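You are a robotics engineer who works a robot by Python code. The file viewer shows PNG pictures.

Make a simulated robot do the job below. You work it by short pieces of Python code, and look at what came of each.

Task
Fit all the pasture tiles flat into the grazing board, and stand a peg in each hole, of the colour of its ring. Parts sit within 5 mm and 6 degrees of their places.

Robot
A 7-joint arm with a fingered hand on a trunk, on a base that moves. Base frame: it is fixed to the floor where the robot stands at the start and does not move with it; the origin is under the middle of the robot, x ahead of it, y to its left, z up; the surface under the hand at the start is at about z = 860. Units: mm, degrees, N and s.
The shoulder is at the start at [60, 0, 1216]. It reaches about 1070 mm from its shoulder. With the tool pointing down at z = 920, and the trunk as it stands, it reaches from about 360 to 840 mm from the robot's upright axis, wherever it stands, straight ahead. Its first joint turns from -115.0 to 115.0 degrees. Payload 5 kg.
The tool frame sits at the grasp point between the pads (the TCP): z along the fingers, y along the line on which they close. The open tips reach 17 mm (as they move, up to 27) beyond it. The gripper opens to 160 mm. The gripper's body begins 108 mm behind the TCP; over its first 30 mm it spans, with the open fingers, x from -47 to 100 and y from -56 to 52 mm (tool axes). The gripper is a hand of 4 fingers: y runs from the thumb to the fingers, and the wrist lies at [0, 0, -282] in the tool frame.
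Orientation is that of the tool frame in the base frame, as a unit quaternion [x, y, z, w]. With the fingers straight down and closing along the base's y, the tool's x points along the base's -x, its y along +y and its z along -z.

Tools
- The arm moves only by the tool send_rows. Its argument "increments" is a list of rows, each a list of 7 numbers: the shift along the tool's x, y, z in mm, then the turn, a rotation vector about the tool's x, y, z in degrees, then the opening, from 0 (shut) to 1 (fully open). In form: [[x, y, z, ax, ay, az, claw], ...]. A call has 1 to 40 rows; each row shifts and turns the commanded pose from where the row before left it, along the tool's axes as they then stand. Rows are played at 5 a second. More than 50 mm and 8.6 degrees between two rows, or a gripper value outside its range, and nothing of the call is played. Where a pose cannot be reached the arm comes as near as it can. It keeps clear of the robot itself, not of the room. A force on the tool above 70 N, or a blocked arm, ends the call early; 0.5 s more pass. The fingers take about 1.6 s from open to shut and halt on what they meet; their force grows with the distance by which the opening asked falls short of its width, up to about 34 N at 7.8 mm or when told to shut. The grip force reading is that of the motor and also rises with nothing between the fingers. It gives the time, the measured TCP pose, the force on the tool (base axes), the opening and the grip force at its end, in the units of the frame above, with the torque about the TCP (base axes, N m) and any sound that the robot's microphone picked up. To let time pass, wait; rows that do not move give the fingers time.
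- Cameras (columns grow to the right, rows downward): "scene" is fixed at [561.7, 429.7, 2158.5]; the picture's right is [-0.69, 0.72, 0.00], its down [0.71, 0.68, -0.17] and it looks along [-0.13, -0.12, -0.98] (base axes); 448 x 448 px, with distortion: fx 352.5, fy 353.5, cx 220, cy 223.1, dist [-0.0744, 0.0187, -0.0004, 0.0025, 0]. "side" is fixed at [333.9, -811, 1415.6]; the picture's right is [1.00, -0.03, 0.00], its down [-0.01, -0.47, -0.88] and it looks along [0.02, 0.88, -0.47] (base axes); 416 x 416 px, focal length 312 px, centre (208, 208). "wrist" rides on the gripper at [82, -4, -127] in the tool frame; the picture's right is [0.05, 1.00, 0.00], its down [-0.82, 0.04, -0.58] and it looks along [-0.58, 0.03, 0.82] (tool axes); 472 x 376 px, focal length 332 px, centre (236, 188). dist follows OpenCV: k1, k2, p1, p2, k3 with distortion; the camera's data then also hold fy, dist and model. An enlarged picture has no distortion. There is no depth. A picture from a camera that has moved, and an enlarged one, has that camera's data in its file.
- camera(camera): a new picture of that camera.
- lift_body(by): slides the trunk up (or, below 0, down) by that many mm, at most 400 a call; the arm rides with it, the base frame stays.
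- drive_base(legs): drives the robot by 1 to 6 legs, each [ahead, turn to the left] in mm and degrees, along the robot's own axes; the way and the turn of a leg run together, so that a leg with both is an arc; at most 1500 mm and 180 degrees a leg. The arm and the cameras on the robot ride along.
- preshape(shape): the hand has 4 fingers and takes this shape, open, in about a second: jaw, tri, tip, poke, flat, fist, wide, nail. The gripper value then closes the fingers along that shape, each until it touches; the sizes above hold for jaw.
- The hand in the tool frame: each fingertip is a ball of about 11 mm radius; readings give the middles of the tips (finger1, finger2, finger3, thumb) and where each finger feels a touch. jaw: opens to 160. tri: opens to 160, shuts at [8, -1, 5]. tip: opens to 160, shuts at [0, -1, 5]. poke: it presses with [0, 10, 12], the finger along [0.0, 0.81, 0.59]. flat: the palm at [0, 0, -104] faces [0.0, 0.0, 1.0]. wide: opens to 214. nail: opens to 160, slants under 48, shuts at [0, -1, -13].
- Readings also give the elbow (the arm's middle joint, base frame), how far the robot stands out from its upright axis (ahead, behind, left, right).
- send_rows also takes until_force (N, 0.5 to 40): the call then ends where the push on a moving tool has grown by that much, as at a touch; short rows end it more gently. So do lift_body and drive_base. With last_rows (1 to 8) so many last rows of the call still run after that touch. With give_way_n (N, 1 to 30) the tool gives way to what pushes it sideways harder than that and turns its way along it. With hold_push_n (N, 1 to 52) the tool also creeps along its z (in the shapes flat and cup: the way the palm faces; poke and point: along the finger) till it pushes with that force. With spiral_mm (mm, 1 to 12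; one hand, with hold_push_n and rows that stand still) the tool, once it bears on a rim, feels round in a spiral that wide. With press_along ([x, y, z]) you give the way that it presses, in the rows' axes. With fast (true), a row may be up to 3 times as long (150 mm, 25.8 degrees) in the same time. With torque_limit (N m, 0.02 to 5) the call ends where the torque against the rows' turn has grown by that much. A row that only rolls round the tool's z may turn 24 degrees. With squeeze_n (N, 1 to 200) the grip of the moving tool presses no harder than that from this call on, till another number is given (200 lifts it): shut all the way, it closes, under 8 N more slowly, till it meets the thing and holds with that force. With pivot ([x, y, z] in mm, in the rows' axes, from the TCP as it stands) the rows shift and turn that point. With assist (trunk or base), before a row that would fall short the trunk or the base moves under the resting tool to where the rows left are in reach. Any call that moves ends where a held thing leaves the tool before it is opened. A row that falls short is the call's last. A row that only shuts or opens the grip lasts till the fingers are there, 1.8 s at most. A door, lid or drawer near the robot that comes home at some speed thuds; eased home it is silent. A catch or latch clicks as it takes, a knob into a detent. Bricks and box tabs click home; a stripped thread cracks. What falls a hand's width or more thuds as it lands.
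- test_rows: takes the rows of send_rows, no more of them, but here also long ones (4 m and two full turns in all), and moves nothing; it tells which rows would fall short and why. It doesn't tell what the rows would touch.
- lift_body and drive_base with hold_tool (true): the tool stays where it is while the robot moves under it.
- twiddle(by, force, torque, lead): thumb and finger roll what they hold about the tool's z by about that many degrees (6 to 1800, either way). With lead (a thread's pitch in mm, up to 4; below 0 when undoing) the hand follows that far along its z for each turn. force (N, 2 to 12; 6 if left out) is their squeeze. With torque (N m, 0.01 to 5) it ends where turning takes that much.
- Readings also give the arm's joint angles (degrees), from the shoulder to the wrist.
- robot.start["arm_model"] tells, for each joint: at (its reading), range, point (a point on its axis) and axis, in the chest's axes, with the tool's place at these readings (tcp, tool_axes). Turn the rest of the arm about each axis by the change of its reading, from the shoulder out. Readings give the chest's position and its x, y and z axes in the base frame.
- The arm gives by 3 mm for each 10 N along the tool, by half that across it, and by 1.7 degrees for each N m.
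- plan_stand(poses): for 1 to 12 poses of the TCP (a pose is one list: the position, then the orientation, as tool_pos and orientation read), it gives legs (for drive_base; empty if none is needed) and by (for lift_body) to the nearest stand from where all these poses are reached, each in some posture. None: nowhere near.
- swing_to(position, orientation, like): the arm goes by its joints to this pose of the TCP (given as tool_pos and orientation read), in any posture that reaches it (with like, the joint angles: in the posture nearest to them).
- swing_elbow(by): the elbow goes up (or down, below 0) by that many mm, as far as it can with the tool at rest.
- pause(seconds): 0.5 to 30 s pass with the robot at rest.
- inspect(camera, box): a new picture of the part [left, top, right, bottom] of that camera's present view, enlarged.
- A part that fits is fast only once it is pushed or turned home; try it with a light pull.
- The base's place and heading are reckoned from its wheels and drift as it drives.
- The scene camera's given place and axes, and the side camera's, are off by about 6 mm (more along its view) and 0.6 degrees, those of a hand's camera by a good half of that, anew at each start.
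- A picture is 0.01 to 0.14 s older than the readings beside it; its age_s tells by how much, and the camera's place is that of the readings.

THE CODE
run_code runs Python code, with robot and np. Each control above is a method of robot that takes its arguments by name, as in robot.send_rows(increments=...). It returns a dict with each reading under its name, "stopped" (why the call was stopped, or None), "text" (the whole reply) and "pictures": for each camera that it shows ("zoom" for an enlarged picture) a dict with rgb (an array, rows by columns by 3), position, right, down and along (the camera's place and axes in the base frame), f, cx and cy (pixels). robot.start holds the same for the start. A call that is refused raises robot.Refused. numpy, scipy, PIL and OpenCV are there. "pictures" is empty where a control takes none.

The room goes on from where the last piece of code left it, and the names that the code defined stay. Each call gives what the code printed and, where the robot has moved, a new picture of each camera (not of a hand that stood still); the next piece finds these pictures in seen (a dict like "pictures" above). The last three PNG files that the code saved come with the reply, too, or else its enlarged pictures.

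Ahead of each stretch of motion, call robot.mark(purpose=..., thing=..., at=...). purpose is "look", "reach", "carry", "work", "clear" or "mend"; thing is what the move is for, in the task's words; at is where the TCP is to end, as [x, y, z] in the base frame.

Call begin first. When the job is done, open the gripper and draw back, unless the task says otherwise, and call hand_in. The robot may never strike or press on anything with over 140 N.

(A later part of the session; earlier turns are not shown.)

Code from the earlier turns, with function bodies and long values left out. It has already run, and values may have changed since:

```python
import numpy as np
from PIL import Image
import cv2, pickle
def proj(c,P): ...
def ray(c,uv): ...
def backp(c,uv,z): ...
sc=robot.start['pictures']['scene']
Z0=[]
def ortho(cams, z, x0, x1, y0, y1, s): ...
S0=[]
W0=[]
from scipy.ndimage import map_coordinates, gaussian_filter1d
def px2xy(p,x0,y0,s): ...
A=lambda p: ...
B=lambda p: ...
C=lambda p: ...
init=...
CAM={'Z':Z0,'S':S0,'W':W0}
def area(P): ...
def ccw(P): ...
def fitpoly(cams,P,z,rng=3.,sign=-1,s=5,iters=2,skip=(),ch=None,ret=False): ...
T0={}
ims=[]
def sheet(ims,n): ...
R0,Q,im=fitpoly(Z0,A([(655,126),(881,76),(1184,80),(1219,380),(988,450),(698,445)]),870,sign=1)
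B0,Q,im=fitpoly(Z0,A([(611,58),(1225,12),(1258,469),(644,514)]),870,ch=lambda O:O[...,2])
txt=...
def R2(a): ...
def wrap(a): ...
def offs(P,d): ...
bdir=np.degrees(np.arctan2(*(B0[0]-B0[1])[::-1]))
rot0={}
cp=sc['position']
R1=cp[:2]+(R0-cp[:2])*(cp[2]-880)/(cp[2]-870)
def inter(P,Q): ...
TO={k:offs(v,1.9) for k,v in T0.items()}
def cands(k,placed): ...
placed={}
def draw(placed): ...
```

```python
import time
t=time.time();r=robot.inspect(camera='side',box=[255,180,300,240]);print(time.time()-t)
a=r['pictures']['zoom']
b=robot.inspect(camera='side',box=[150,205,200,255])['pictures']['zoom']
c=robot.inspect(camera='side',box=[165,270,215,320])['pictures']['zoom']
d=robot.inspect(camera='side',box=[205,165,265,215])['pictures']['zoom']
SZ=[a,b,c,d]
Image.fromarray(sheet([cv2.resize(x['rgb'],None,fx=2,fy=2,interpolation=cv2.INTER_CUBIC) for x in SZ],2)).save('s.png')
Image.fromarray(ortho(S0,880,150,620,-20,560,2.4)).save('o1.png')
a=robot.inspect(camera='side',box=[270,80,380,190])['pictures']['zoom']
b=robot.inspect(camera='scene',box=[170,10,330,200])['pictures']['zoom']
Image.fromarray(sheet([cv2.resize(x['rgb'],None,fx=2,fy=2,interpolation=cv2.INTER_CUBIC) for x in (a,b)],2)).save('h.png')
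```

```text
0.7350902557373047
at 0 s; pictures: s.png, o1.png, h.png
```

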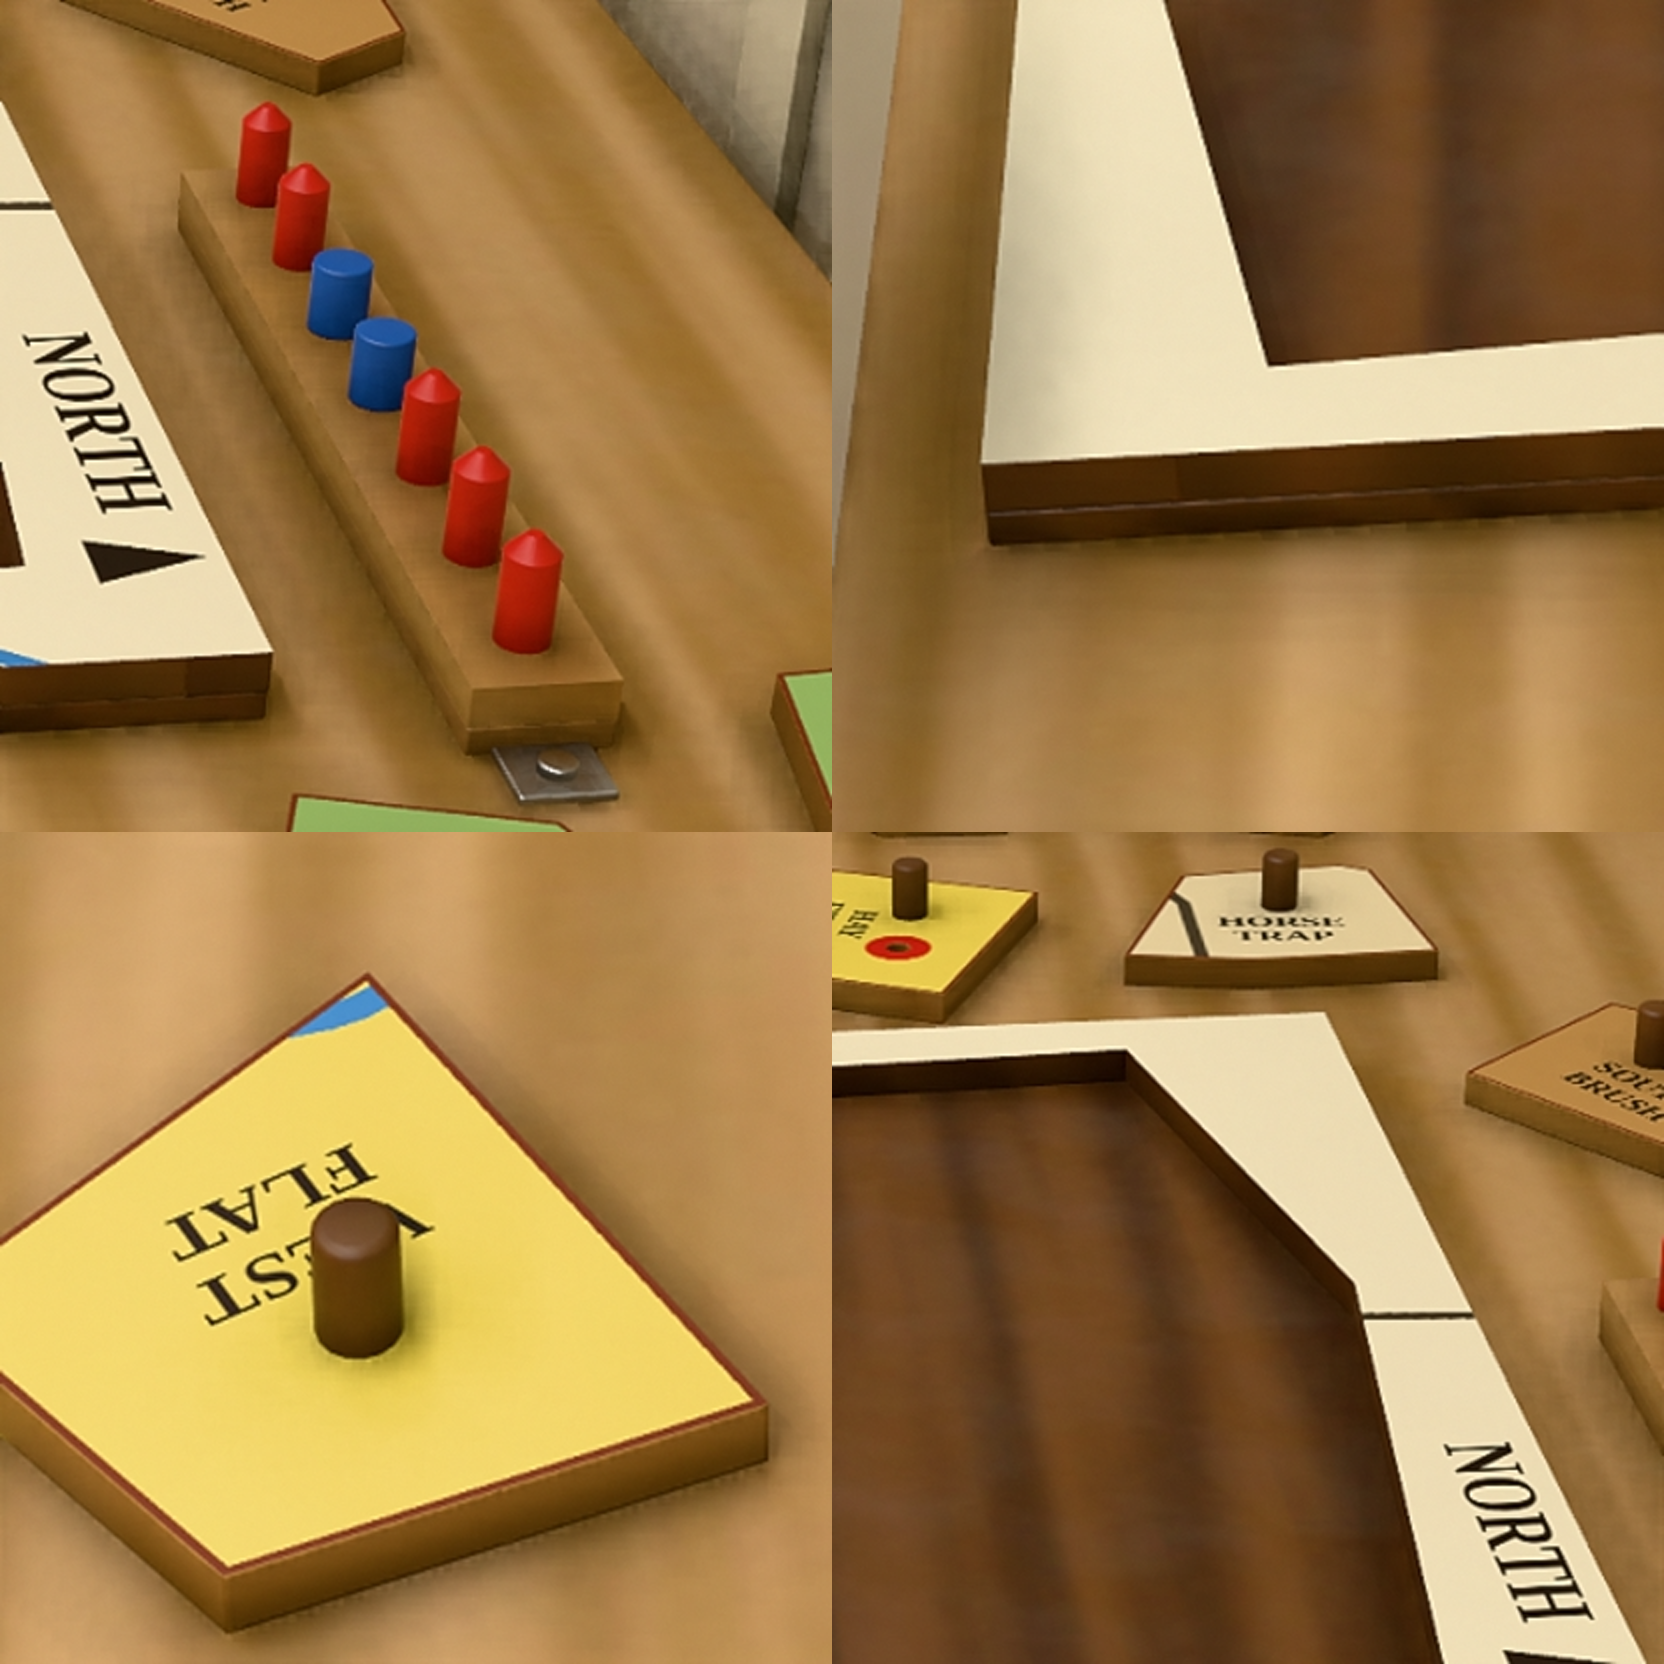

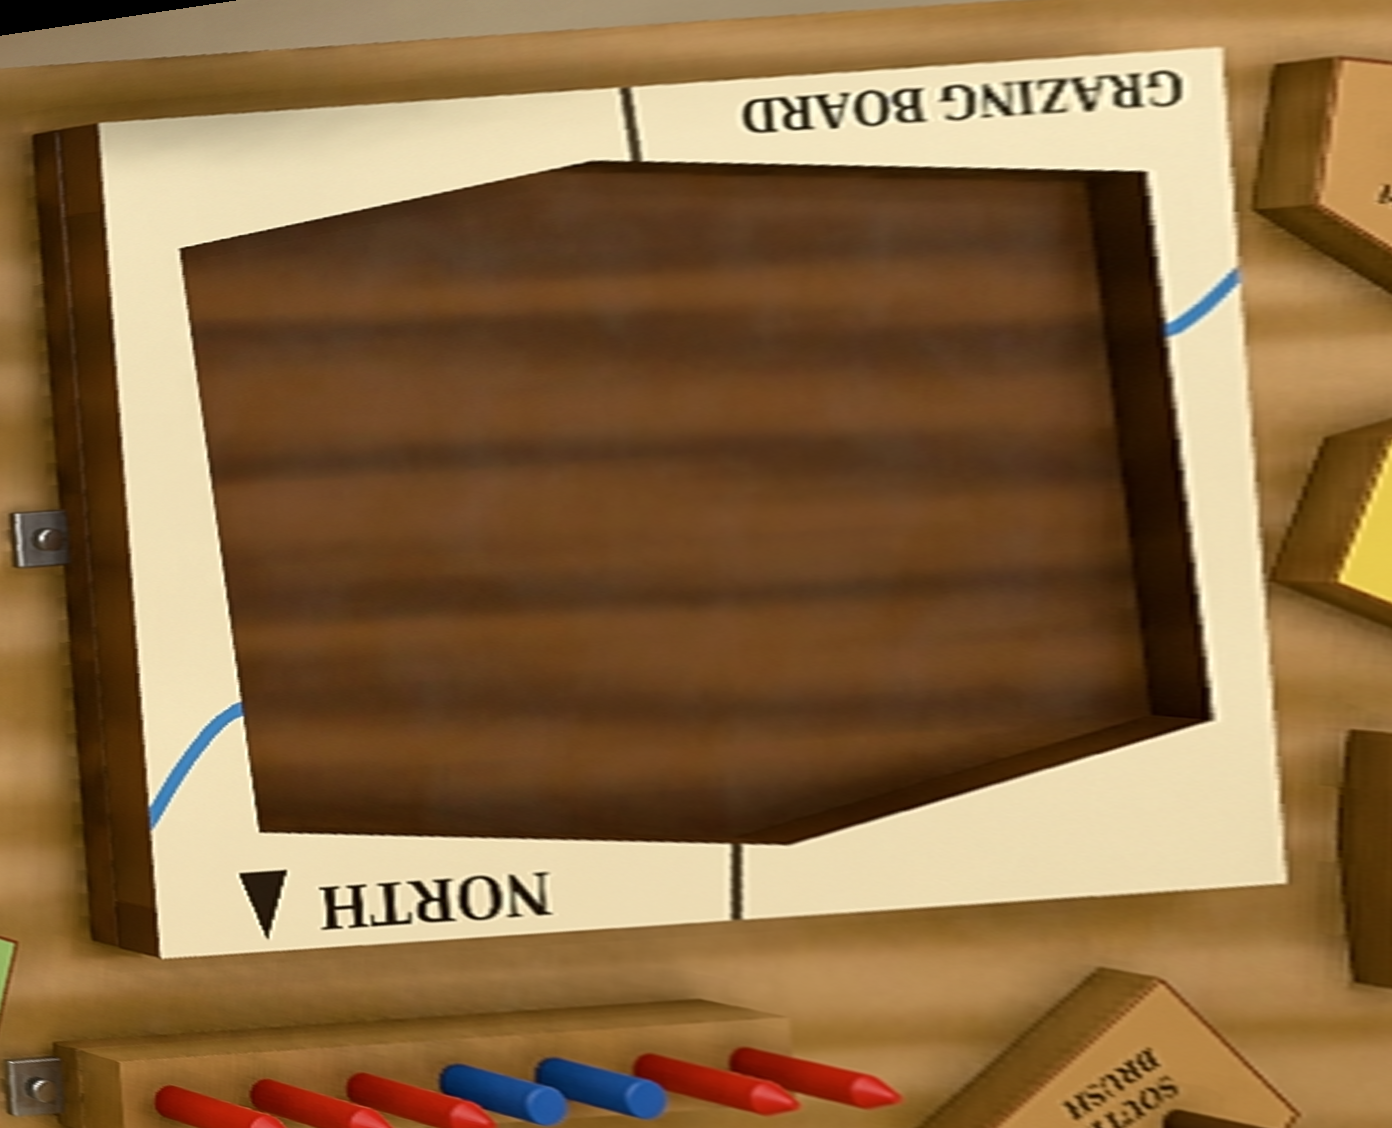

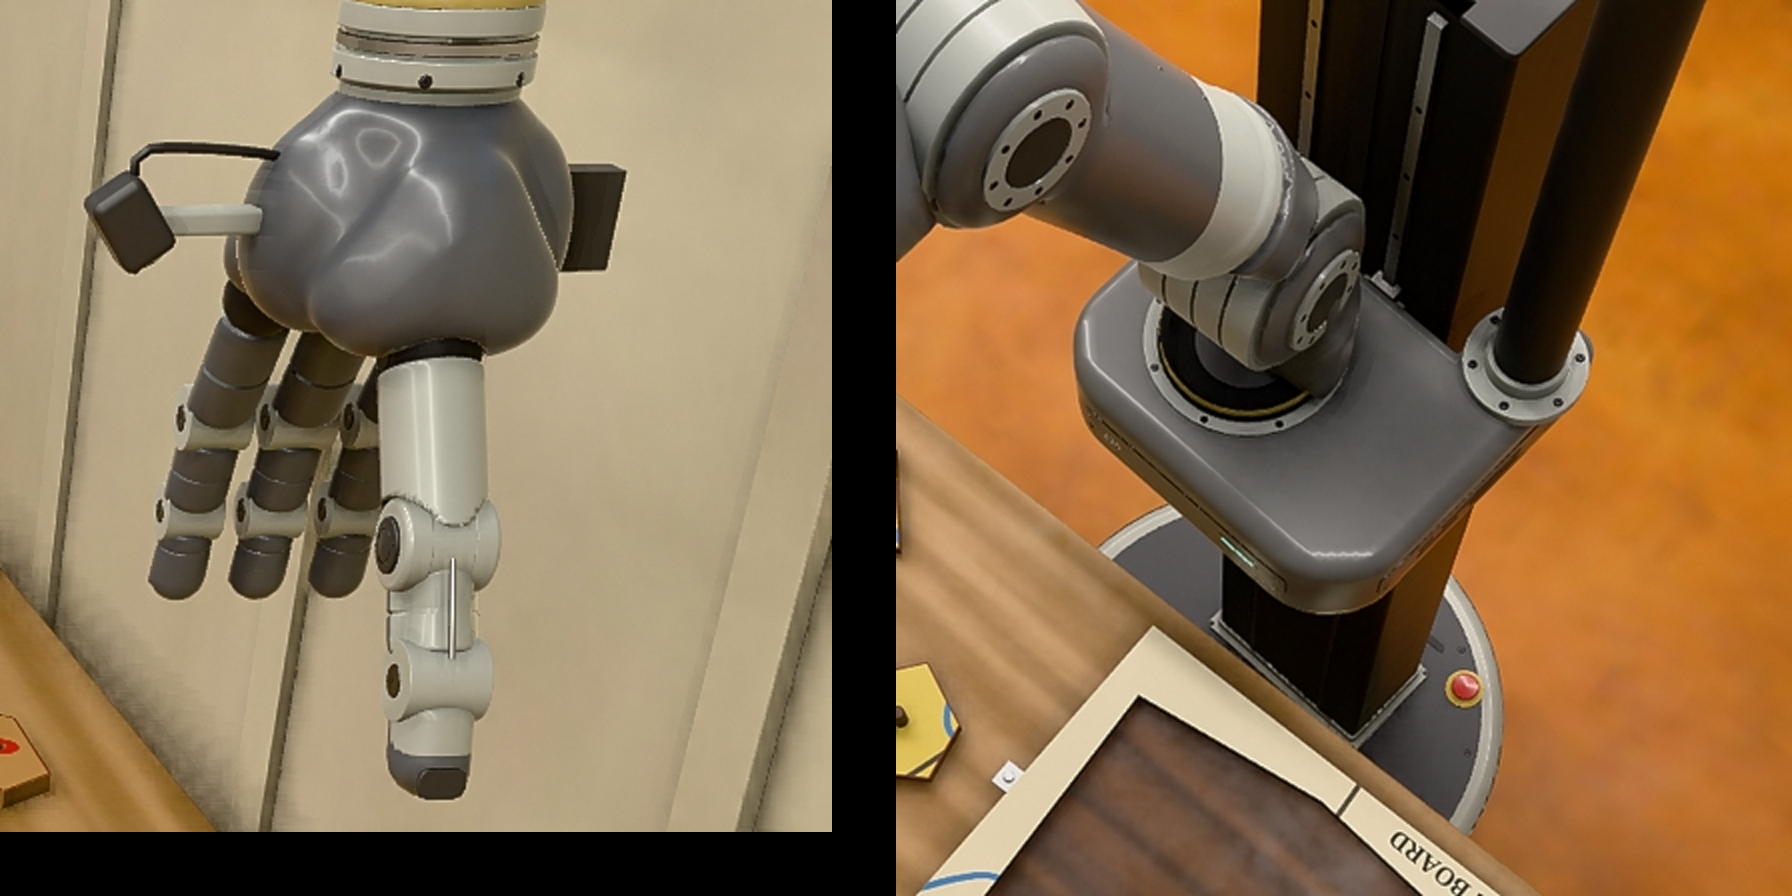

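```python
from scipy.optimize import least_squares
from scipy.spatial.transform import Rotation as Rot
obs=[]  # cam, name, idx, ray dir (nominal), sigma mm
def addobs(c,k,P,z,sig):
    for i,p in enumerate(P):
        d=np.array([*p,z])-CAM[c][0]['position'];obs.append((c,k,i,d/np.linalg.norm(d),sig))
for k,(P,c) in init.items(): addobs(c,k,T0[k],870,.25)
addobs('Z','R',R0,870,.25);addobs('Z','B',B0,870,.25)
def shiftfit(c,k,P,z,sh,**kw):
    best=None
    P2,Q,im=fitpoly(CAM[c],P+sh,z,rng=4,iters=3,**kw);print(c,k,Q,np.round((P2-P).mean(0),1),np.round((P2-P).std(0),2));return P2,im
ims=[]
for k,sh in (('WEST',[1,2]),('PECAN',[2.5,2])):
    P,im=shiftfit('S',k,T0[k],870,sh);addobs('S',k,P,870,.3);ims.append(im)
for k in ('NORTH','EAST'):
    P,im=shiftfit('S',k,T0[k],870,[8,0]);addobs('S',k,P,870,.3);ims.append(im)
P,im=shiftfit('Z','NORTH',T0['NORTH'],870,[3,-2]);addobs('Z','NORTH',P,870,.3);ims.append(im)
D=lambda p:px2xy(p,150,-20,2.4)
P,Q,im=fitpoly(S0,D([(260,831),(788,844),(1214,719),(1146,172),(592,161),(181,248)]),880,sign=1);print(Q,P);addobs('S','R',P,880,.4)
P,Q,im=fitpoly(S0,D([(161,957),(1287,882),(1223,47),(99,124)]),880,ch=lambda O:O[...,2]);print(Q,P);addobs('S','B',P,880,.4)
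Image.fromarray(sheet(ims,3)).save('t.png')
Image.fromarray(ortho(S0,870,150,720,480,900,2)).save('o1.png')
```

```text
S WEST [1. 1. 1. 1.] [2.3 2.2] [0.26 0.08]
S PECAN [1.   0.91 0.75 1.   1.  ] [3.4 2.2] [0.29 0.09]
S NORTH [1.   0.85 1.   1.   1.  ] [ 7.8 -0. ] [0.17 0.3 ]
S EAST [1. 1. 1. 1.] [ 8.1 -0. ] [0.12 0.23]
Z NORTH [0.96 1.   1.   1.   0.44] [ 3.4 -2.2] [0.41 0.4 ]
[0.98 1.   0.78 0.99 1.   0.99] [[496.90631466  87.96854867]
 [502.13774906 309.00996887]
 [450.02217555 485.68846719]
 [221.33530987 457.8358248 ]
 [216.85971862 227.32809985]
 [253.51870092  54.72090233]]
[0.99 0.72 0.99 0.99] [[549.46949808  46.78710197]
 [518.08646964 516.29105566]
 [169.55614227 489.06653738]
 [201.22398221  20.96696879]]
at 0 s; pictures: o1.png
```

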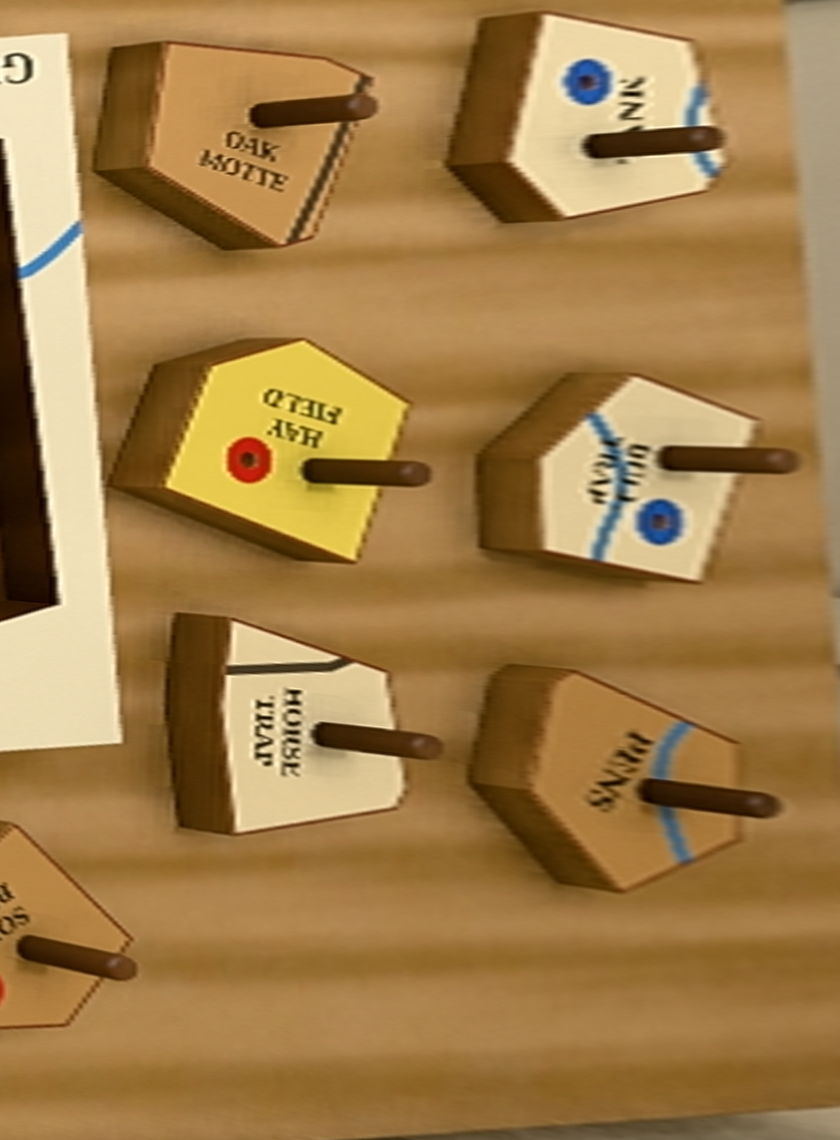

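```python
def fitcircle(cams,c,r,z,ch,sign,rng=3,s=8):
    c=np.array(c,float);x0,y0=c-r-8;O=ortho(cams,z,x0,x0+2*r+16,y0,y0+2*r+16,s).astype(float);G=ch(O)
    for it in range(3):
        a=np.radians(np.arange(0,360,4));n=np.stack([np.cos(a),np.sin(a)],1);ds=np.arange(-rng,rng+.01,.05)
        pts=c+(r+ds)[None,:,None]*n[:,None]
        v=map_coordinates(G,[(pts[...,0]-x0)*s-.5,(pts[...,1]-y0)*s-.5],order=1)
        g=sign*gaussian_filter1d(v,5,axis=1,order=1,mode='nearest');d=ds[g.argmax(1)];st=g.max(1);ok=st>.4*np.percentile(st,75)
        E=(c+(r+d)[:,None]*n)[ok]
        f=least_squares(lambda p:np.linalg.norm(E-p[:2],axis=1)-p[2],[*c,r],loss='cauchy',f_scale=.15);c=f.x[:2];r=f.x[2];rng=max(1,rng/2)
    return c,r,(abs(f.fun)<.3).sum()/90
redch=lambda O:O[...,1];bluch=lambda O:O[...,0]
E_=lambda p:px2xy([p],150,480,2)[0]
rings={('Z','HAY'):C([(402,544)])[0],('Z','TANK'):C([(742,163)])[0],('Z','BULL'):C([(812,604)])[0],('Z','SOUTH'):C([(133,1075)])[0],
('Z','CREEK'):B([(269,330)])[0],('Z','HOUSE'):B([(569,294)])[0],('Z','NORTH'):B([(659,634)])[0],
('S','CREEK'):B([(272,335)])[0],('S','HOUSE'):B([(573,301)])[0],('S','NORTH'):B([(663,642)])[0],('W','NORTH'):B([(663,627)])[0],
('S','HAY'):E_((248,459)),('S','TANK'):E_((587,81)),('S','BULL'):E_((660,522))}
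for (c,k),p in rings.items():
    cc,r,q=fitcircle(CAM[c],p,11.5,870,bluch if k in('TANK','BULL') else redch,1);print(c,k,cc.round(2),round(r,2),round(q,2))
    addobs(c,'ring'+k,[cc],870,.15 if not(c=='S' and k in('HAY','TANK','BULL')) else .3)
keys=sorted({(o[1],o[2]) for o in obs});ki={k:i for i,k in enumerate(keys)}
cn=['Z','S','W'];sp={'Z':(6,.6),'S':(6,.6),'W':(3,.35)}
def hit(p,o):
    j=cn.index(o[0])*6;pos=CAM[o[0]][0]['position']+p[j:j+3];d=Rot.from_rotvec(np.radians(p[j+3:j+6])).apply(o[3])
    z=p[19] if o[1] in('R','B') else p[18]
    return (pos+d*(z-pos[2])/d[2])[:2]
def pts_(p):
    H=np.array([hit(p,o) for o in obs]);w=np.array([1/o[4]**2 for o in obs]);ix=np.array([ki[o[1],o[2]] for o in obs])
    M=np.stack([np.bincount(ix,H[:,a]*w)/np.bincount(ix,w) for a in(0,1)],1);return H,M,ix,w
def res(p):
    H,M,ix,w=pts_(p);r=((H-M[ix])*np.sqrt(w)[:,None]).ravel()
    pr=np.concatenate([np.r_[p[i*6:i*6+3]/sp[c][0],p[i*6+3:i*6+6]/sp[c][1]] for i,c in enumerate(cn)])
    return np.r_[r,pr,(p[18]-870)/8]
f=least_squares(res,np.r_[np.zeros(18),870,877],loss='soft_l1');pBA=f.x
print(pBA[:18].reshape(3,6).round(2),pBA[18:],np.sqrt(np.mean(f.fun**2)))
print(np.sqrt(np.diag(np.linalg.inv(f.jac.T@f.jac))).round(2))
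```

```text
Z HAY [372.33 601.45] 11.54 1.0
Z TANK [181.96 771.51] 11.57 1.0
Z BULL [401.96 806.31] 11.57 1.0
Z SOUTH [637.64 466.47] 11.58 1.0
Z CREEK [ 565.46 -215.51] 11.57 1.0
Z HOUSE [547.18 -65.21] 11.57 0.99
Z NORTH [717.07 -20.18] 11.56 1.0
S CREEK [ 567.97 -214.05] 11.56 0.82
S HOUSE [550.72 -63.08] 11.57 1.0
S NORTH [721.35 -18.11] 11.59 1.0
W NORTH [713.52 -18.26] 11.56 1.0
S HAY [380.15 604.57] 11.45 0.84
S TANK [191.07 773.98] 11.51 0.76
S BULL [411.06 810.24] 11.46 0.72
[[-0.63  3.08 -1.17 -0.09 -0.02 -0.28]
 [-2.5   1.32  2.2  -0.06  0.24  0.07]
 [ 0.76 -1.07 -0.43 -0.07 -0.13  0.18]] [871.41313926 879.33747454] 0.16158679922458674
[3.81 4.25 4.59 0.07 0.08 0.25 4.39 4.48 2.52 0.01 0.02 0.25 2.67 2.78
 2.52 0.19 0.28 0.26 3.59 3.56]
at 0 s; pictures: none, as the robot has not moved
```

```python
def corr(c,p):
    Rm=Rot.from_rotvec(np.radians(p[3:6]));o=dict(c);o['position']=c['position']+p[:3]
    for k in('right','down','along'):o[k]=Rm.apply(c[k])
    return o
CC={c:[corr(x,pBA[i*6:i*6+6]) for x in CAM[c]] for i,c in enumerate(cn)}
SZc=[corr(x,pBA[6:12]) for x in SZ]
ZT,ZB=pBA[18:20]
H,M,ix,w=pts_(pBA)
def getp(k): return np.array([M[ki[kk]] for kk in keys if kk[0]==k])
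T1={k:getp(k) for k in T0};Rr=getp('R');Bo=getp('B');RING={k:getp('ring'+k)[0] for k in('HAY','TANK','BULL','SOUTH','CREEK','HOUSE','NORTH')}
print(Rr,Bo,np.linalg.norm(np.roll(Bo,-1,0)-Bo,axis=1))
def zof(c,uv,xy):
    d=ray(c,uv);o=c['position'];t=((np.array(xy)-o[:2])@d[:2])/(d[:2]@d[:2]);return o[2]+t*d[2]
# vertical edges in the enlarged side pictures (sheet coordinates /2)
def vert(c,top,bots,z):
    p=backp(c,np.array(top)/2,z);return p.round(1),[round(zof(c,np.array(b)/2,p[:2]),1) for b in bots]
print('tile',vert(SZc[2],(229,1574-832),[(230,1634-832)],ZT),vert(SZc[2],(768,1403-832),[(768,1459-832)],ZT))
print('board',vert(SZc[1],(981-832,464),[(986-832,513),(989-832,546)],ZB))
print('recess',vert(SZc[3],(1127-832,1050-832),[(1126-832,1080-832)],ZB))
ZTab=ZT-10
print('rack',vert(SZc[0],(467,752),[(470,730),(471,688)],ZTab))
def cylfit(cams,c,r,h,z,ch,sign=1,free=(0,1,2,3),rng=2.5,s=8,show=False):
    o=cams[0]['position'];p=np.array([c[0],c[1],r,h],float)
    def sil(p):
        k=(o[2]-z)/(o[2]-z-p[3]);return p[:2],p[2],o[:2]+(p[:2]-o[:2])*k,p[2]*k
    c0,r0,c1,r1=sil(p);lo=np.minimum(c0,c1)-r1-8;hi=np.maximum(c0,c1)+r1+8
    O=ortho(cams,z,lo[0],hi[0],lo[1],hi[1],s).astype(float);G=ch(O)
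    for it in range(3):
        c0,r0,c1,r1=sil(p);a=np.radians(np.arange(0,360,5));n=np.stack([np.cos(a),np.sin(a)],1)
        u0=(n@c0+r0)>(n@c1+r1);base=np.where(u0[:,None],c0+r0*n,c1+r1*n)
        for i in np.where(u0!=np.roll(u0,1))[0]:
            q0,q1=base[i-1],base[i];L=np.linalg.norm(q1-q0);tt=np.arange(.6,L,.6)/L
            nn=np.array([(q1-q0)[1],-(q1-q0)[0]])/L
            base=np.vstack([base,q0+tt[:,None]*(q1-q0)]);n=np.vstack([n,np.tile(nn,(len(tt),1))])
        ds=np.arange(-rng,rng+.01,.05);pts=base[:,None]+ds[None,:,None]*n[:,None]
        v=map_coordinates(G,[(pts[...,0]-lo[0])*s-.5,(pts[...,1]-lo[1])*s-.5],order=1)
        g=sign*gaussian_filter1d(v,4,axis=1,order=1,mode='nearest');d=ds[g.argmax(1)];st=g.max(1);ok=st>.3*np.percentile(st,75)
        E=(base+d[:,None]*n)[ok]
        def rs(x):
            q=p.copy();q[list(free)]=x;c0,r0,c1,r1=sil(q);t=np.linspace(0,1,60)
            return (np.linalg.norm(E[:,None]-(c0+t[:,None]*(c1-c0)),axis=2)-(r0+t*(r1-r0))).min(1)
        f=least_squares(rs,p[list(free)],loss='cauchy',f_scale=.15);p[list(free)]=f.x;rng=max(.8,rng/2)
    im=O.astype(np.uint8).copy()
    for e in E: im[int((e[0]-lo[0])*s)%im.shape[0],int((e[1]-lo[1])*s)%im.shape[1]]=(0,255,255)
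    return p,(abs(f.fun)<.3).sum()/len(base),im
def recor(c,xy,z0=870,z=None):
    d=np.array([*xy,z0])-CAM[c][0]['position'];i=cn.index(c);d=Rot.from_rotvec(np.radians(pBA[i*6+3:i*6+6])).apply(d);o=CC[c][0]['position'];z=ZT if z is None else z
    return (o+d*(z-o[2])/d[2])[:2]
kn0={'WEST':('Z',A([(244,188)])[0]),'PECAN':('Z',A([(487,324)])[0]),'NORTH':('W',B([(727,615)])[0]),'EAST':('W',B([(341,622)])[0]),'CREEK':('S',B([(218,300)])[0]),'HOUSE':('S',B([(555,364)])[0]),
'OAK':('Z',C([(418,199)])[0]),'TANK':('Z',C([(751,228)])[0]),'HAY':('Z',C([(467,554)])[0]),'BULL':('Z',C([(822,541)])[0]),'HORSE':('Z',C([(476,817)])[0]),'PENS':('Z',C([(801,872)])[0]),'SOUTH':('Z',C([(182,1033)])[0])}
ims=[];KN={}
for k,(c,p) in kn0.items():
    q,g,im=cylfit(CC[c],recor(c,p),6.5,20,ZT,lambda O:O[...,1],free=(0,1,2,3) if c!='Z' else (0,1,2));KN[k]=q[:2];print(k,q.round(2),round(g,2));ims.append(im)
Image.fromarray(sheet(ims,5)).save('t.png')
```

```text
[[491.39035602  90.76459487]
 [496.26011373 311.97322838]
 [443.87327084 489.09763923]
 [214.54856166 463.33866863]
 [210.31986811 232.05216081]
 [247.28496193  58.96504142]] [[544.09496093  49.41387932]
 [511.81552739 518.64149638]
 [162.52653102 494.71537758]
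 [194.75158707  25.53680193]] [470.33660121 350.10750085 470.28394624 350.15840371]
tile (array([ 275.9, -303.1,  871.4]), [np.float64(860.0)]) (array([ 350.1, -274.2,  871.4]), [np.float64(860.6)])
board (array([194.8,  25.7, 879.3]), [np.float64(868.2), np.float64(860.6)])
recess (array([444.1, 488.5, 879.3]), [np.float64(868.8)])
rack (array([587.8,  32.9, 861.4]), [np.float64(867.5), np.float64(878.9)])
WEST [ 292.2  -257.25    6.09   20.  ] 0.9
PECAN [398.13 -71.82   6.14  20.  ] 1.0
NORTH [708.03  12.32   6.36  18.09] 0.95
EAST [ 712.47 -179.62    6.37   18.14] 0.9
CREEK [ 544.46 -240.8     6.39   18.25] 0.82
HOUSE [575.37 -73.13   6.34  18.73] 0.93
OAK [201.67 610.7    6.19  20.  ] 0.9
TANK [216.76 776.45   6.11  20.  ] 0.84
HAY [378.69 634.61   6.22  20.  ] 0.9
BULL [372.23 811.38   6.15  20.  ] 0.85
HORSE [510.06 638.55   6.26  20.  ] 0.87
PENS [537.89 800.26   6.16  20.  ] 0.8
SOUTH [616.45 491.52   6.37  20.  ] 1.0
at 0 s; pictures: none, as the robot has not moved
```

```python
for k,(c,p) in kn0.items():
    q,g,im=cylfit(CC[c],KN[k],6.3,18.2,ZT,lambda O:O[...,1],free=(0,1,2));KN[k]=q[:2]
names=list(T1)
SH={k:T1[k]-KN[k] for k in names}   # painted outline about the knob, in start orientation
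pose0={k:np.r_[(placed[k][0].mean(0)+(KN[k]-offs(T1[k],1.9).mean(0))@R2(placed[k][1]).T)+[1.3,3.6],placed[k][1]-.3] for k in names}
def put(P,p): return P@R2(p[2]).T+p[:2]
def edges(P): return [(P[i],P[(i+1)%len(P)]) for i in range(len(P))]
def sd(pt,a,b): t=(b-a)/np.linalg.norm(b-a);return (pt-a)@np.array([t[1],-t[0]])
pairs=[]
for k in names:
    for i,(a,b) in enumerate(edges(put(SH[k],pose0[k]))):
        for j,(c,d) in enumerate(edges(Rr)):
            if abs(sd(a,c,d))<6 and abs(sd(b,c,d))<6 and (b-a)@(d-c)>0: pairs.append((k,i,'R',j))
        for m in names:
            if m<=k: continue
            for j,(c,d) in enumerate(edges(put(SH[m],pose0[m]))):
                if np.linalg.norm(a-d)<8 and np.linalg.norm(b-c)<8: pairs.append((k,i,m,j))
def gaps(x):
    ps={k:put(SH[k],x[3*i:3*i+3]) for i,k in enumerate(names)};ps['R']=Rr;r=[]
    for k,i,m,j in pairs:
        a,b=edges(ps[k])[i];c,d=edges(ps[m])[j]
        if m=='R': r+=[-sd(a,c,d)-x[-1],-sd(b,c,d)-x[-1]]
        else:
            if np.linalg.norm(a-b)<25: r+=[(sd((a+b)/2,c,d)-x[-2])*.5]*2
            else: r+=[sd(a,c,d)-x[-2],sd(b,c,d)-x[-2]]
    return np.array(r)
f=least_squares(gaps,np.r_[np.concatenate([pose0[k] for k in names]),3.8,1.9])
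print(len(pairs),f.x[-2:],f.fun.std(),abs(f.fun).max())
TG={k:f.x[3*i:3*i+3] for i,k in enumerate(names)}
for k in names: print(k,KN[k].round(1),TG[k].round(1),'r',np.hypot(*KN[k]).round(),np.hypot(*TG[k][:2]).round())
def Rdown(yaw,tilt=0):
    return Rot.from_euler('z',yaw,degrees=True)*Rot.from_quat([0,1,0,0])*Rot.from_euler('y',tilt,degrees=True)
ST=robot.start
def rowto(p0,R0_,p1,R1_,claw): return [*R0_.inv().apply(np.array(p1)-p0),*np.degrees((R0_.inv()*R1_).as_rotvec()),claw]
p0=np.array(ST['tool_pos']);Rt=Rot.from_quat(ST['orientation'])
for xy,yaw in (((265,125),0),((265,125),90),((255,230),45),((262,310),45),((262,310),180-45),((410,440),45),((510,638),45),((537,800),45)):
    r=robot.test_rows(increments=[rowto(p0,Rt,[*xy,897],Rdown(yaw),1)]);print(xy,yaw,r['text'])
print(r.keys())
```

```text
42 [3.88667616 2.16378313] 0.08400231363652015 0.18403065995222834
WEST [ 292.  -257.8] [344.3 437.   63.5] r 390.0 556.0
PECAN [398.  -72.2] [ 273.   313.7 -139.5] r 405.0 416.0
NORTH [708.   12.3] [ 4.297e+02  4.447e+02 -4.000e-01] r 708.0 618.0
CREEK [ 544.5 -240.8] [ 262.6  423.2 -135.9] r 595.0 498.0
HOUSE [575.4 -73. ] [358.1 270.3 118.6] r 580.0 449.0
EAST [ 712.5 -179.6] [359.  100.3  81. ] r 735.0 373.0
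OAK [201.4 610.9] [ 456.1  330.2 -157.7] r 643.0 563.0
TANK [216.5 776.7] [366.3 362.5  95.2] r 806.0 515.0
HAY [378.6 634.8] [458.1 248.3  20.2] r 739.0 521.0
BULL [372.1 811.7] [455.9 146.1 -71. ] r 893.0 479.0
HORSE [510.  638.7] [263.8 224.2 -83.7] r 817.0 346.0
PENS [538.  800.6] [374.7 175.1 -53.6] r 965.0 414.0
SOUTH [616.5 491.6] [282.1 142.5 -29.5] r 788.0 316.0
(265, 125) 0 would fall short: row 1 (row 1: joint 4 at its end (1 is at the shoulder); short by 102.0 mm and 0.0 degrees; the last pose is in reach with the trunk moved by 150.0 mm; with assist the robot looks for a place from which the rows are in reach)
fingertips at the last pose, as now bent (base frame): [[235.0, 214.0, 890.0], [265.0, 214.0, 890.0], [295.0, 214.0, 890.0], [265.0, 32.0, 893.0]]
(265, 125) 90 would fall short: row 1 (row 1: joint 4 at its end (1 is at the shoulder); short by 101.0 mm and 19.0 degrees; the last pose is in reach with the trunk moved by 150.0 mm; with assist the robot looks for a place from which the rows are in reach)
fingertips at the last pose, as now bent (base frame): [[175.0, 94.0, 890.0], [175.0, 124.0, 890.0], [175.0, 154.0, 890.0], [357.0, 124.0, 893.0]]
(255, 230) 45 every row is in reach
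fingertips at the last pose, as now bent (base frame): [[170.0, 271.0, 890.0], [191.0, 292.0, 890.0], [212.0, 314.0, 890.0], [320.0, 164.0, 893.0]]
(262, 310) 45 every row is in reach
fingertips at the last pose, as now bent (base frame): [[177.0, 351.0, 890.0], [198.0, 372.0, 890.0], [219.0, 394.0, 890.0], [327.0, 244.0, 893.0]]
(262, 310) 135 every row is in reach
fingertips at the last pose, as now bent (base frame): [[219.0, 224.0, 890.0], [198.0, 245.0, 890.0], [177.0, 266.0, 890.0], [327.0, 374.0, 893.0]]
(410, 440) 45 every row is in reach
fingertips at the last pose, as now bent (base frame): [[325.0, 481.0, 890.0], [346.0, 503.0, 890.0], [367.0, 524.0, 890.0], [475.0, 374.0, 893.0]]
(510, 638) 45 every row is in reach
fingertips at the last pose, as now bent (base frame): [[424.0, 680.0, 890.0], [445.0, 701.0, 890.0], [466.0, 722.0, 890.0], [574.0, 572.0, 893.0]]
(537, 800) 45 would fall short: row 1 (row 1: the arm is stretched; short by 202.0 mm and 10.0 degrees; no clear posture reaches the last pose from here; with assist the robot looks for a place from which the rows are in reach)
fingertips at the last pose, as now bent (base frame): [[451.0, 842.0, 890.0], [472.0, 863.0, 890.0], [493.0, 884.0, 890.0], [601.0, 734.0, 893.0]]
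dict_keys(['stopped', 'text', 'would fall short', 'fingertips at the last pose, as now bent (base frame)', 'pictures'])
at 0 s; pictures: scene, wrist, side
```

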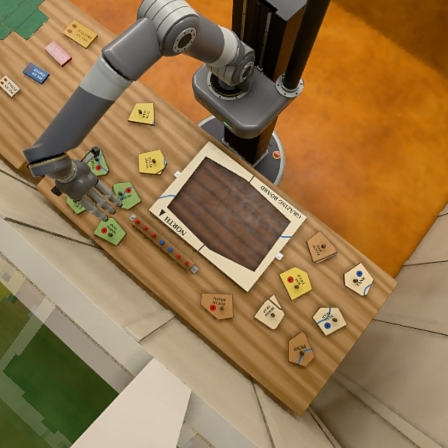

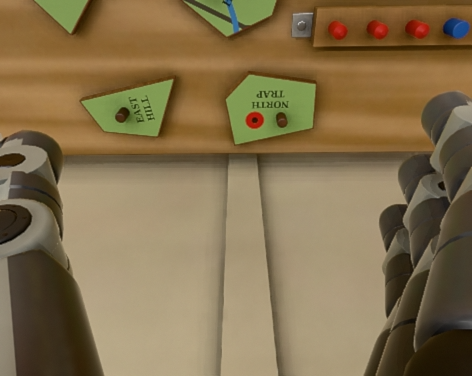

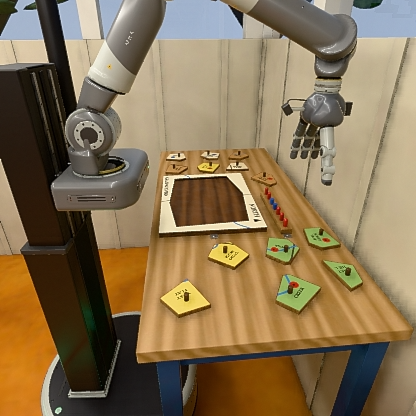

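```python
a=robot.inspect(camera='side',box=[280,40,416,330])['pictures']['zoom']
b=robot.inspect(camera='scene',box=[0,130,190,320])['pictures']['zoom']
WA=[corr(a,pBA[6:12]),corr(b,pBA[0:6])]
Image.fromarray(sheet([cv2.resize(x['rgb'],None,fx=2,fy=2,interpolation=cv2.INTER_CUBIC) for x in (a,b)],2)).save('h.png')
def centroid(P):
    x,y=P.T;c=x*np.roll(y,-1)-np.roll(x,-1)*y;return np.array([((x+np.roll(x,-1))*c).sum(),((y+np.roll(y,-1))*c).sum()])/(3*c.sum())
for k in names:
    c=centroid(offs(SH[k],1));print(k,np.linalg.norm(c).round(1),np.degrees(np.arctan2(c[1],c[0])).round(),'maxr',np.linalg.norm(SH[k],axis=1).max().round())
RT={k:put((RING[k]-KN[k])[None],TG[k])[0] for k in RING};print(RT)
```

```text
WEST 9.1 120.0 maxr 73.0
PECAN 9.0 -36.0 maxr 69.0
NORTH 16.7 -118.0 maxr 71.0
CREEK 16.7 17.0 maxr 84.0
HOUSE 16.6 123.0 maxr 81.0
EAST 9.0 103.0 maxr 76.0
OAK 9.0 -18.0 maxr 65.0
TANK 16.7 146.0 maxr 71.0
HAY 16.7 -139.0 maxr 74.0
BULL 16.7 -48.0 maxr 77.0
HORSE 9.0 -92.0 maxr 72.0
PENS 9.0 -122.0 maxr 71.0
SOUTH 16.7 -89.0 maxr 88.0
{'HAY': array([464.22581716, 216.64327229]), 'TANK': array([372.39214575, 330.79967575]), 'BULL': array([462.02662907, 114.44884675]), 'SOUTH': array([288.30631037, 110.86622005]), 'CREEK': array([268.6845218 , 391.60218304]), 'HOUSE': array([364.43841579, 238.64775257]), 'NORTH': array([435.85627853, 413.03614443])}
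at 0 s; pictures: h.png
```

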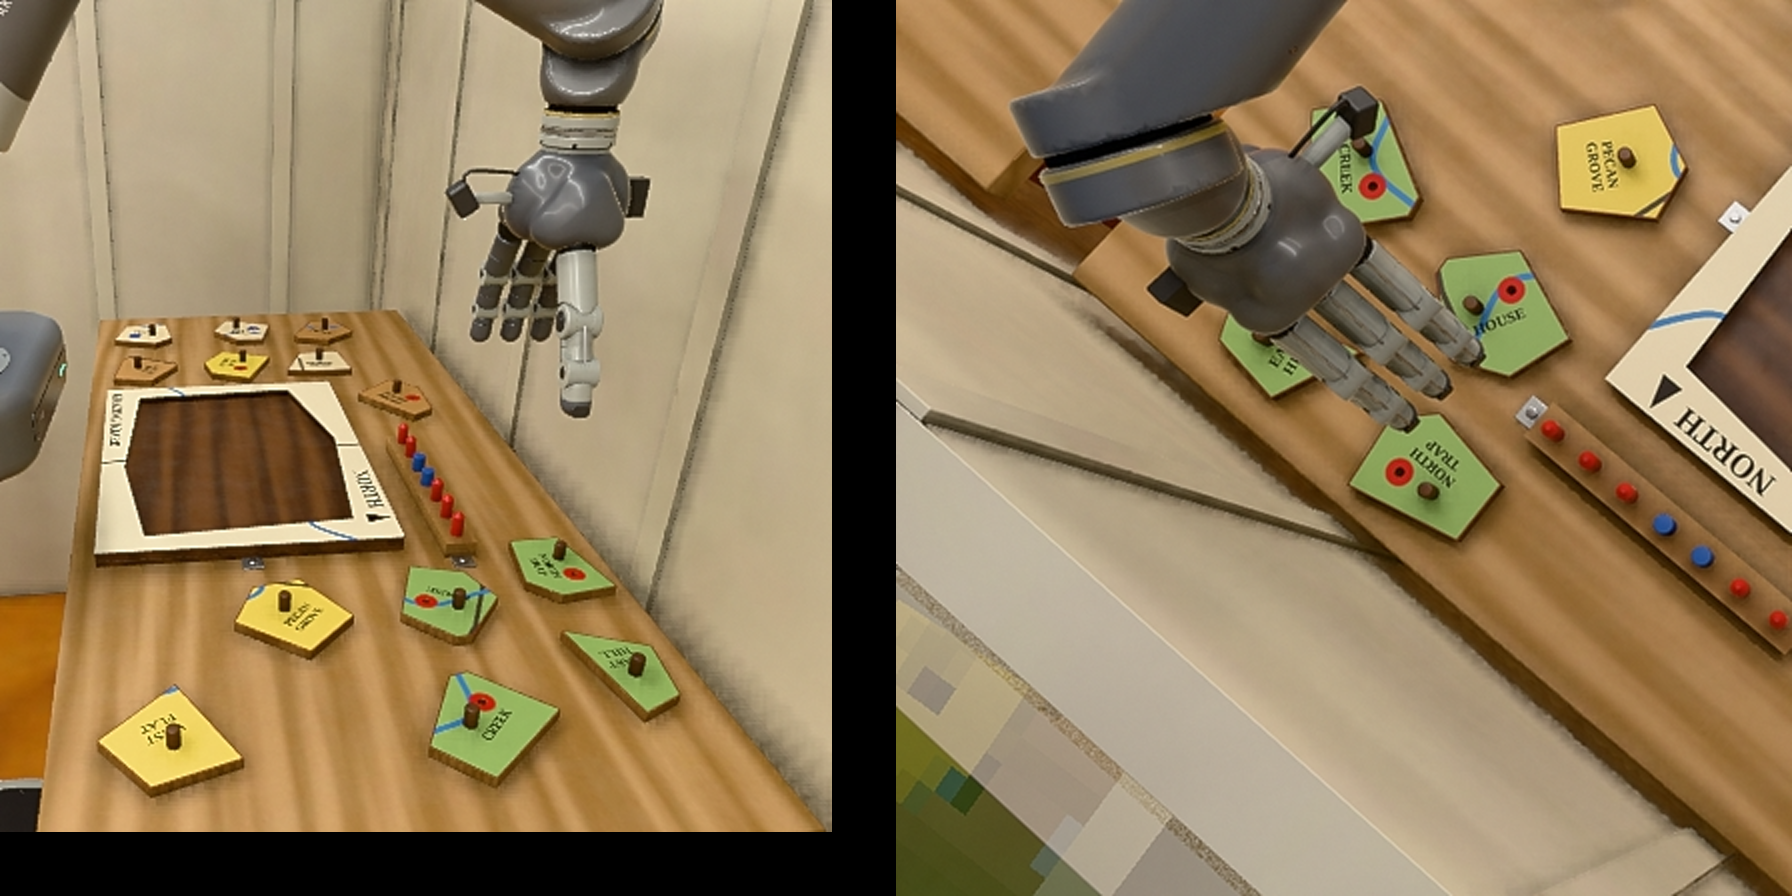

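```python
def az(c,uv):
    d=ray(c,uv);return c['position'][:2],d[:2]/np.linalg.norm(d[:2])
def isect(a,b):
    t=np.linalg.solve(np.c_[a[1],-b[1]],b[0]-a[0]);return a[0]+t[0]*a[1]
wc=corr(ST['pictures']['wrist'],pBA[12:18])
print('front +y edge',isect(az(WA[1],[(935-896)/2,413/2]),az(wc,[275,374])),isect(az(WA[1],[(935-896)/2,413/2]),az(wc,[258,156])))
print('front -y edge / side',isect(az(WA[0],[805/2,2]),az(wc,[222,374])),isect(az(WA[0],[648/2,612/2]),az(wc,[222,374])))
print('table edge',backp(wc,[100,153],860),backp(wc,[400,151],860))
print('block',backp(WA[1],[(1148-896)/2,285/2],1290),backp(WA[1],[(1178-896)/2,315/2],1270))
d=ray(WA[0],[650/2,178/2]);o=WA[0]['position'];print(o+d*(-66-o[1])/d[1])
AM=ST['arm_model'];q_at=np.array(AM['at']);AX=np.array(AM['axis']);AX/=np.linalg.norm(AX,axis=1)[:,None];PT=np.array(AM['point']);LIM=np.array(AM['range'])
def fk(q):
    Rm=np.eye(3);t=np.zeros(3);el=None
    for i in range(7):
        Ri=Rot.from_rotvec(AX[i]*np.radians(q[i]-q_at[i])).as_matrix()
        t=t+Rm@(PT[i]-Ri@PT[i]);Rm=Rm@Ri
        if i==3: el=Rm@PT[3]+t
    return Rm@np.array(AM['tcp'])+t,Rm@np.array(AM['tool_axes']).T,el
def ik(p,R_,q0,base=(0,0,0),zc=1216):
    Rb=Rot.from_euler('z',-base[2],degrees=True);p=Rb.apply(np.array(p)-[base[0],base[1],zc]);R_=Rb*R_
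    def r(q):
        a,b,_=fk(q);return np.r_[a-p,np.degrees((Rot.from_matrix(b)*R_.inv()).as_rotvec())*5,.03*q[2],0.001*(q-q0)]
    f=least_squares(r,q0);return f.x,np.linalg.norm(f.fun[:6])
for k,yaw in (('NORTH',0),('EAST',-15),('WEST',-60),('CREEK',-10),('PECAN',10),('HOUSE',-80)):
    q,e=ik([*KN[k],890],Rdown(yaw),q_at);qq=q.copy()
    for s in np.linspace(0,1,7)[1:]:
        qq,e2=ik([*(KN[k]*(1-s)+s*TG[k][:2]),898],Rdown(yaw+s*TG[k][2]),qq)
    print(k,q.round(),round(e,1),qq.round(),round(e2,1))
```

```text
front +y edge [782.4548129  -11.00303446] [780.78452478  -7.65489362]
front -y edge / side [785.22393115 -47.74120075] [788.7222265  -47.69557801]
table edge [ 778.8493972  -225.14679492  860.        ] [752.55172369 181.99808103 860.        ]
block [ 688.48853851  -53.0260464  1290.        ] [ 691.49153071  -38.33902887 1270.        ]
[ 684.87579011  -66.         1288.93492181]
NORTH [  -1.   54.   -0.   80.  -14.   54. -103.] 0.0 [-50.  45.  -0.  96. -12.  45. -51.] 0.0
EAST [  15.   58.   -0.   72.  -16.   59. -106.] 0.0 [ -19.   24.    0.  144.   -4.   15. -141.] 0.0
WEST [ 48.  27.  -0. 139.  -4.  17. -82.] 0.0 [-57.  39.   0. 108. -10.  38. -46.] 0.0
CREEK [  26.   42.   -0.  104.  -10.   39. -117.] 0.0 [-64.  35.  -0. 118.  -8.  32. 112.] 0.0
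PECAN [  12.   27.   -0.  139.   -4.   16. -116.] 0.0 [-56.  28.  -0. 133.  -5.  22.  90.] 0.0
HOUSE [  8.  40.  -0. 108.  -9.  37. -28.] 0.0 [-42.  30.   0. 130.  -6.  24. -92.] 0.0
at 0 s; pictures: none, as the robot has not moved
```

```python
from scipy.interpolate import CubicSpline, PchipInterpolator
class S: pass
S.p=np.array([626.9,-46.3,1130.1]);S.yaw=0.;S.tilt=0.;S.claw=1.;S.sh=np.array([60.,0.]);S.last=ST;S.log=[]
def mkrows(poses,claws):
    rows=[];p,R_=S.p,Rdown(S.yaw,S.tilt)
    for (q,yaw,tilt),c in zip(poses,claws):
        Rn=Rdown(yaw,tilt);rows.append([float(v) for v in rowto(p,R_,q,Rn,c)]);p,R_=np.array(q),Rn
    return rows
def rep(r):
    Rm=Rot.from_quat(r['orientation']);e=np.degrees((Rm*Rdown(S.yaw,S.tilt).inv()).as_rotvec())
    print('t',r['time'],'stop',r['stopped'],'pos',r['tool_pos'],'err',(np.array(r['tool_pos'])-S.p).round(1),e.round(2),'F',r['ft_force'],'T',r['ft_torque'],'w',r['gripper_width'],r['grip_force'],'q',np.round(r['joint angles']).astype(int).tolist(),'chest',r['chest position'][2])
    for l in r['text'].split('\n'):
        if any(w in l.lower() for w in('sound','touch','short','heard','micro','left the','stopp')): print('   ',l)
def run(poses,claws=None,**kw):
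    if claws is None: claws=[S.claw]*len(poses)
    r=robot.send_rows(increments=mkrows(poses,claws),**kw)
    S.p,S.yaw,S.tilt=np.array(poses[-1][0],float),poses[-1][1],poses[-1][2];S.claw=claws[-1];S.last=r;S.log.append({k:v for k,v in r.items() if k!='pictures'});rep(r);return r
def sstep(u): u=np.clip(u,0,1);return u*u*(3-2*u)
def arc(p1,yaw1,tilt1,ztop,up=0,down=0,vmax=45,wmax=8.0,a0=None,polar=1.,v0=10.,v1=6.):
    """flowing path: straight up by `up`, over in an arc about the shoulder at ztop, straight down by `down`."""
    p0,y0,t0=(S.p,S.yaw,S.tilt) if a0 is None else a0;p1=np.array(p1,float);p0=np.array(p0,float)
    d0,d1=p0[:2]-S.sh,p1[:2]-S.sh;r0,r1=np.hypot(*d0),np.hypot(*d1);b0=np.arctan2(d0[1],d0[0]);b1=b0+np.radians(wrap(np.degrees(np.arctan2(d1[1],d1[0])-b0)))
    L=max(np.linalg.norm(p1[:2]-p0[:2]),1);za,zb=p0[2]+up,p1[2]+down
    s=np.linspace(0,1,1500);h=sstep(s)
    xy=polar*(S.sh+((r0+(r1-r0)*h)*np.array([np.cos(b0+(b1-b0)*h),np.sin(b0+(b1-b0)*h)])).T)+(1-polar)*(p0[:2]+h[:,None]*(p1[:2]-p0[:2]))
    w=min(.5,np.sqrt(110/3/L));e=lambda u:1-(1-np.clip(u,0,1))**2
    z=za+(zb-za)*s if ztop is None else ztop-(ztop-za)*(1-e(s/w))-(ztop-zb)*(1-e((1-s)/w))
    X=np.c_[xy,z,y0+(yaw1-y0)*h,t0+(tilt1-t0)*h]
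    if up: X=np.vstack([X[0]-np.linspace(up,0,100)[:-1,None]*[0,0,1,0,0],X])
    if down: X=np.vstack([X,X[-1]-np.linspace(0,down,100)[1:,None]*[0,0,1,0,0]])
    dX=np.diff(X,axis=0);ds=np.maximum(np.linalg.norm(dX[:,:3],axis=1),np.hypot(dX[:,3],dX[:,4])*vmax/wmax);c=np.r_[0,np.cumsum(ds)]
    acc=8.;cm=(c[1:]+c[:-1])/2;v=np.minimum(vmax,np.minimum(np.sqrt((v0/2)**2+2*acc*cm),np.sqrt((v1/2)**2+2*acc*(c[-1]-cm))))
    t=np.r_[0,np.cumsum(ds/v)];n=int(np.ceil(t[-1]));tt=np.arange(1,n+1)*t[-1]/n
    Y=np.stack([np.interp(tt,t,X[:,j]) for j in range(5)],1)
    return [(y[:3],y[3],y[4]) for y in Y]
def check(poses):
    r=robot.test_rows(increments=mkrows(poses,[S.claw]*len(poses)));print(len(poses),'rows:',r['text'].split('\n')[0]);return 'every row' in r['text']
def shot(n=3,cam='wrist'):
    W_,H_=472,376;bw=int(np.ceil(W_/n))+6;bh=int(round(bw*H_/W_));zs=[]
    for u in np.linspace(0,W_-bw,n).round().astype(int):
        for v in np.linspace(0,H_-bh,n).round().astype(int):
            zs.append(robot.inspect(camera=cam,box=[int(u),int(v),int(u+bw),int(v+bh)])['pictures']['zoom'])
    c={k:zs[0][k] for k in('position','right','down','along')};c.update(f=332.4*n,cx=236.*n,cy=188.*n)
    U,V=np.meshgrid(np.arange(W_*n)+.5,np.arange(H_*n)+.5);acc=np.zeros(U.shape+(3,));Wt=np.zeros(U.shape)
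    for z in zs:
        u=((U-c['cx'])*z['f']/c['f']+z['cx']-.5).astype(np.float32);v=((V-c['cy'])*z['f']/c['f']+z['cy']-.5).astype(np.float32)
        w=np.clip(np.minimum(np.minimum(u,W_-1-u),np.minimum(v,H_-1-v))+1,0,10)**2
        acc+=cv2.remap(z['rgb'],u,v,cv2.INTER_CUBIC,borderMode=cv2.BORDER_REPLICATE)*w[...,None];Wt+=w
    c['rgb']=(acc/np.maximum(Wt,1e-6)[...,None]).clip(0,255).astype(np.uint8);c['read']={k:v for k,v in S.last.items() if k!='pictures'};return c
V_start=shot()
robot.mark(purpose='reach',thing='CREEK tile',at=[*KN['CREEK'],890])
r=robot.preshape(shape='tip');S.last=r;print(r['text'])
P=arc([*KN['CREEK'],930],-58,0,None,down=30,polar=0);check(P)
```

```text
time: 0.9
tool_pos: [626.6, -45.9, 1130.1]
orientation: [0.001, 1.0, 0.0, 0.0]
ft_force: [-0.5, 0.5, -0.6]
ft_torque: [0.02, 0.01, -0.02]
gripper_width: 159.9
grip_force: 0.0
shape: tip
fingertips: [[30.6, 123.6, -13.7], [-0.5, 90.3, 7.3], [-29.6, 123.7, -14.4], [0.0, -92.8, 4.2]]
joint angles: [-3.7, 25.3, -11.0, 91.4, -15.9, 75.3, -119.7]
elbow: [261.2, 2.0, 1547.0]
trunk travel left (down, up): [-825.0, 165.0]
robot x, y, heading: [-1.3, -0.9, 0.0]
stands out: [690.0, 302.0, 345.0, 345.0]
chest position: [0.9, -0.4, 1216.8]
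chest axes: [[1.0, 0.0, -0.0001], [0.0, 1.0, 0.0], [0.0001, 0.0, 1.0]]
14 rows: every row is in reach
at 1 s; pictures: scene, wrist, side, 094_zoom.png, 095_zoom.png, 096_zoom.png
```

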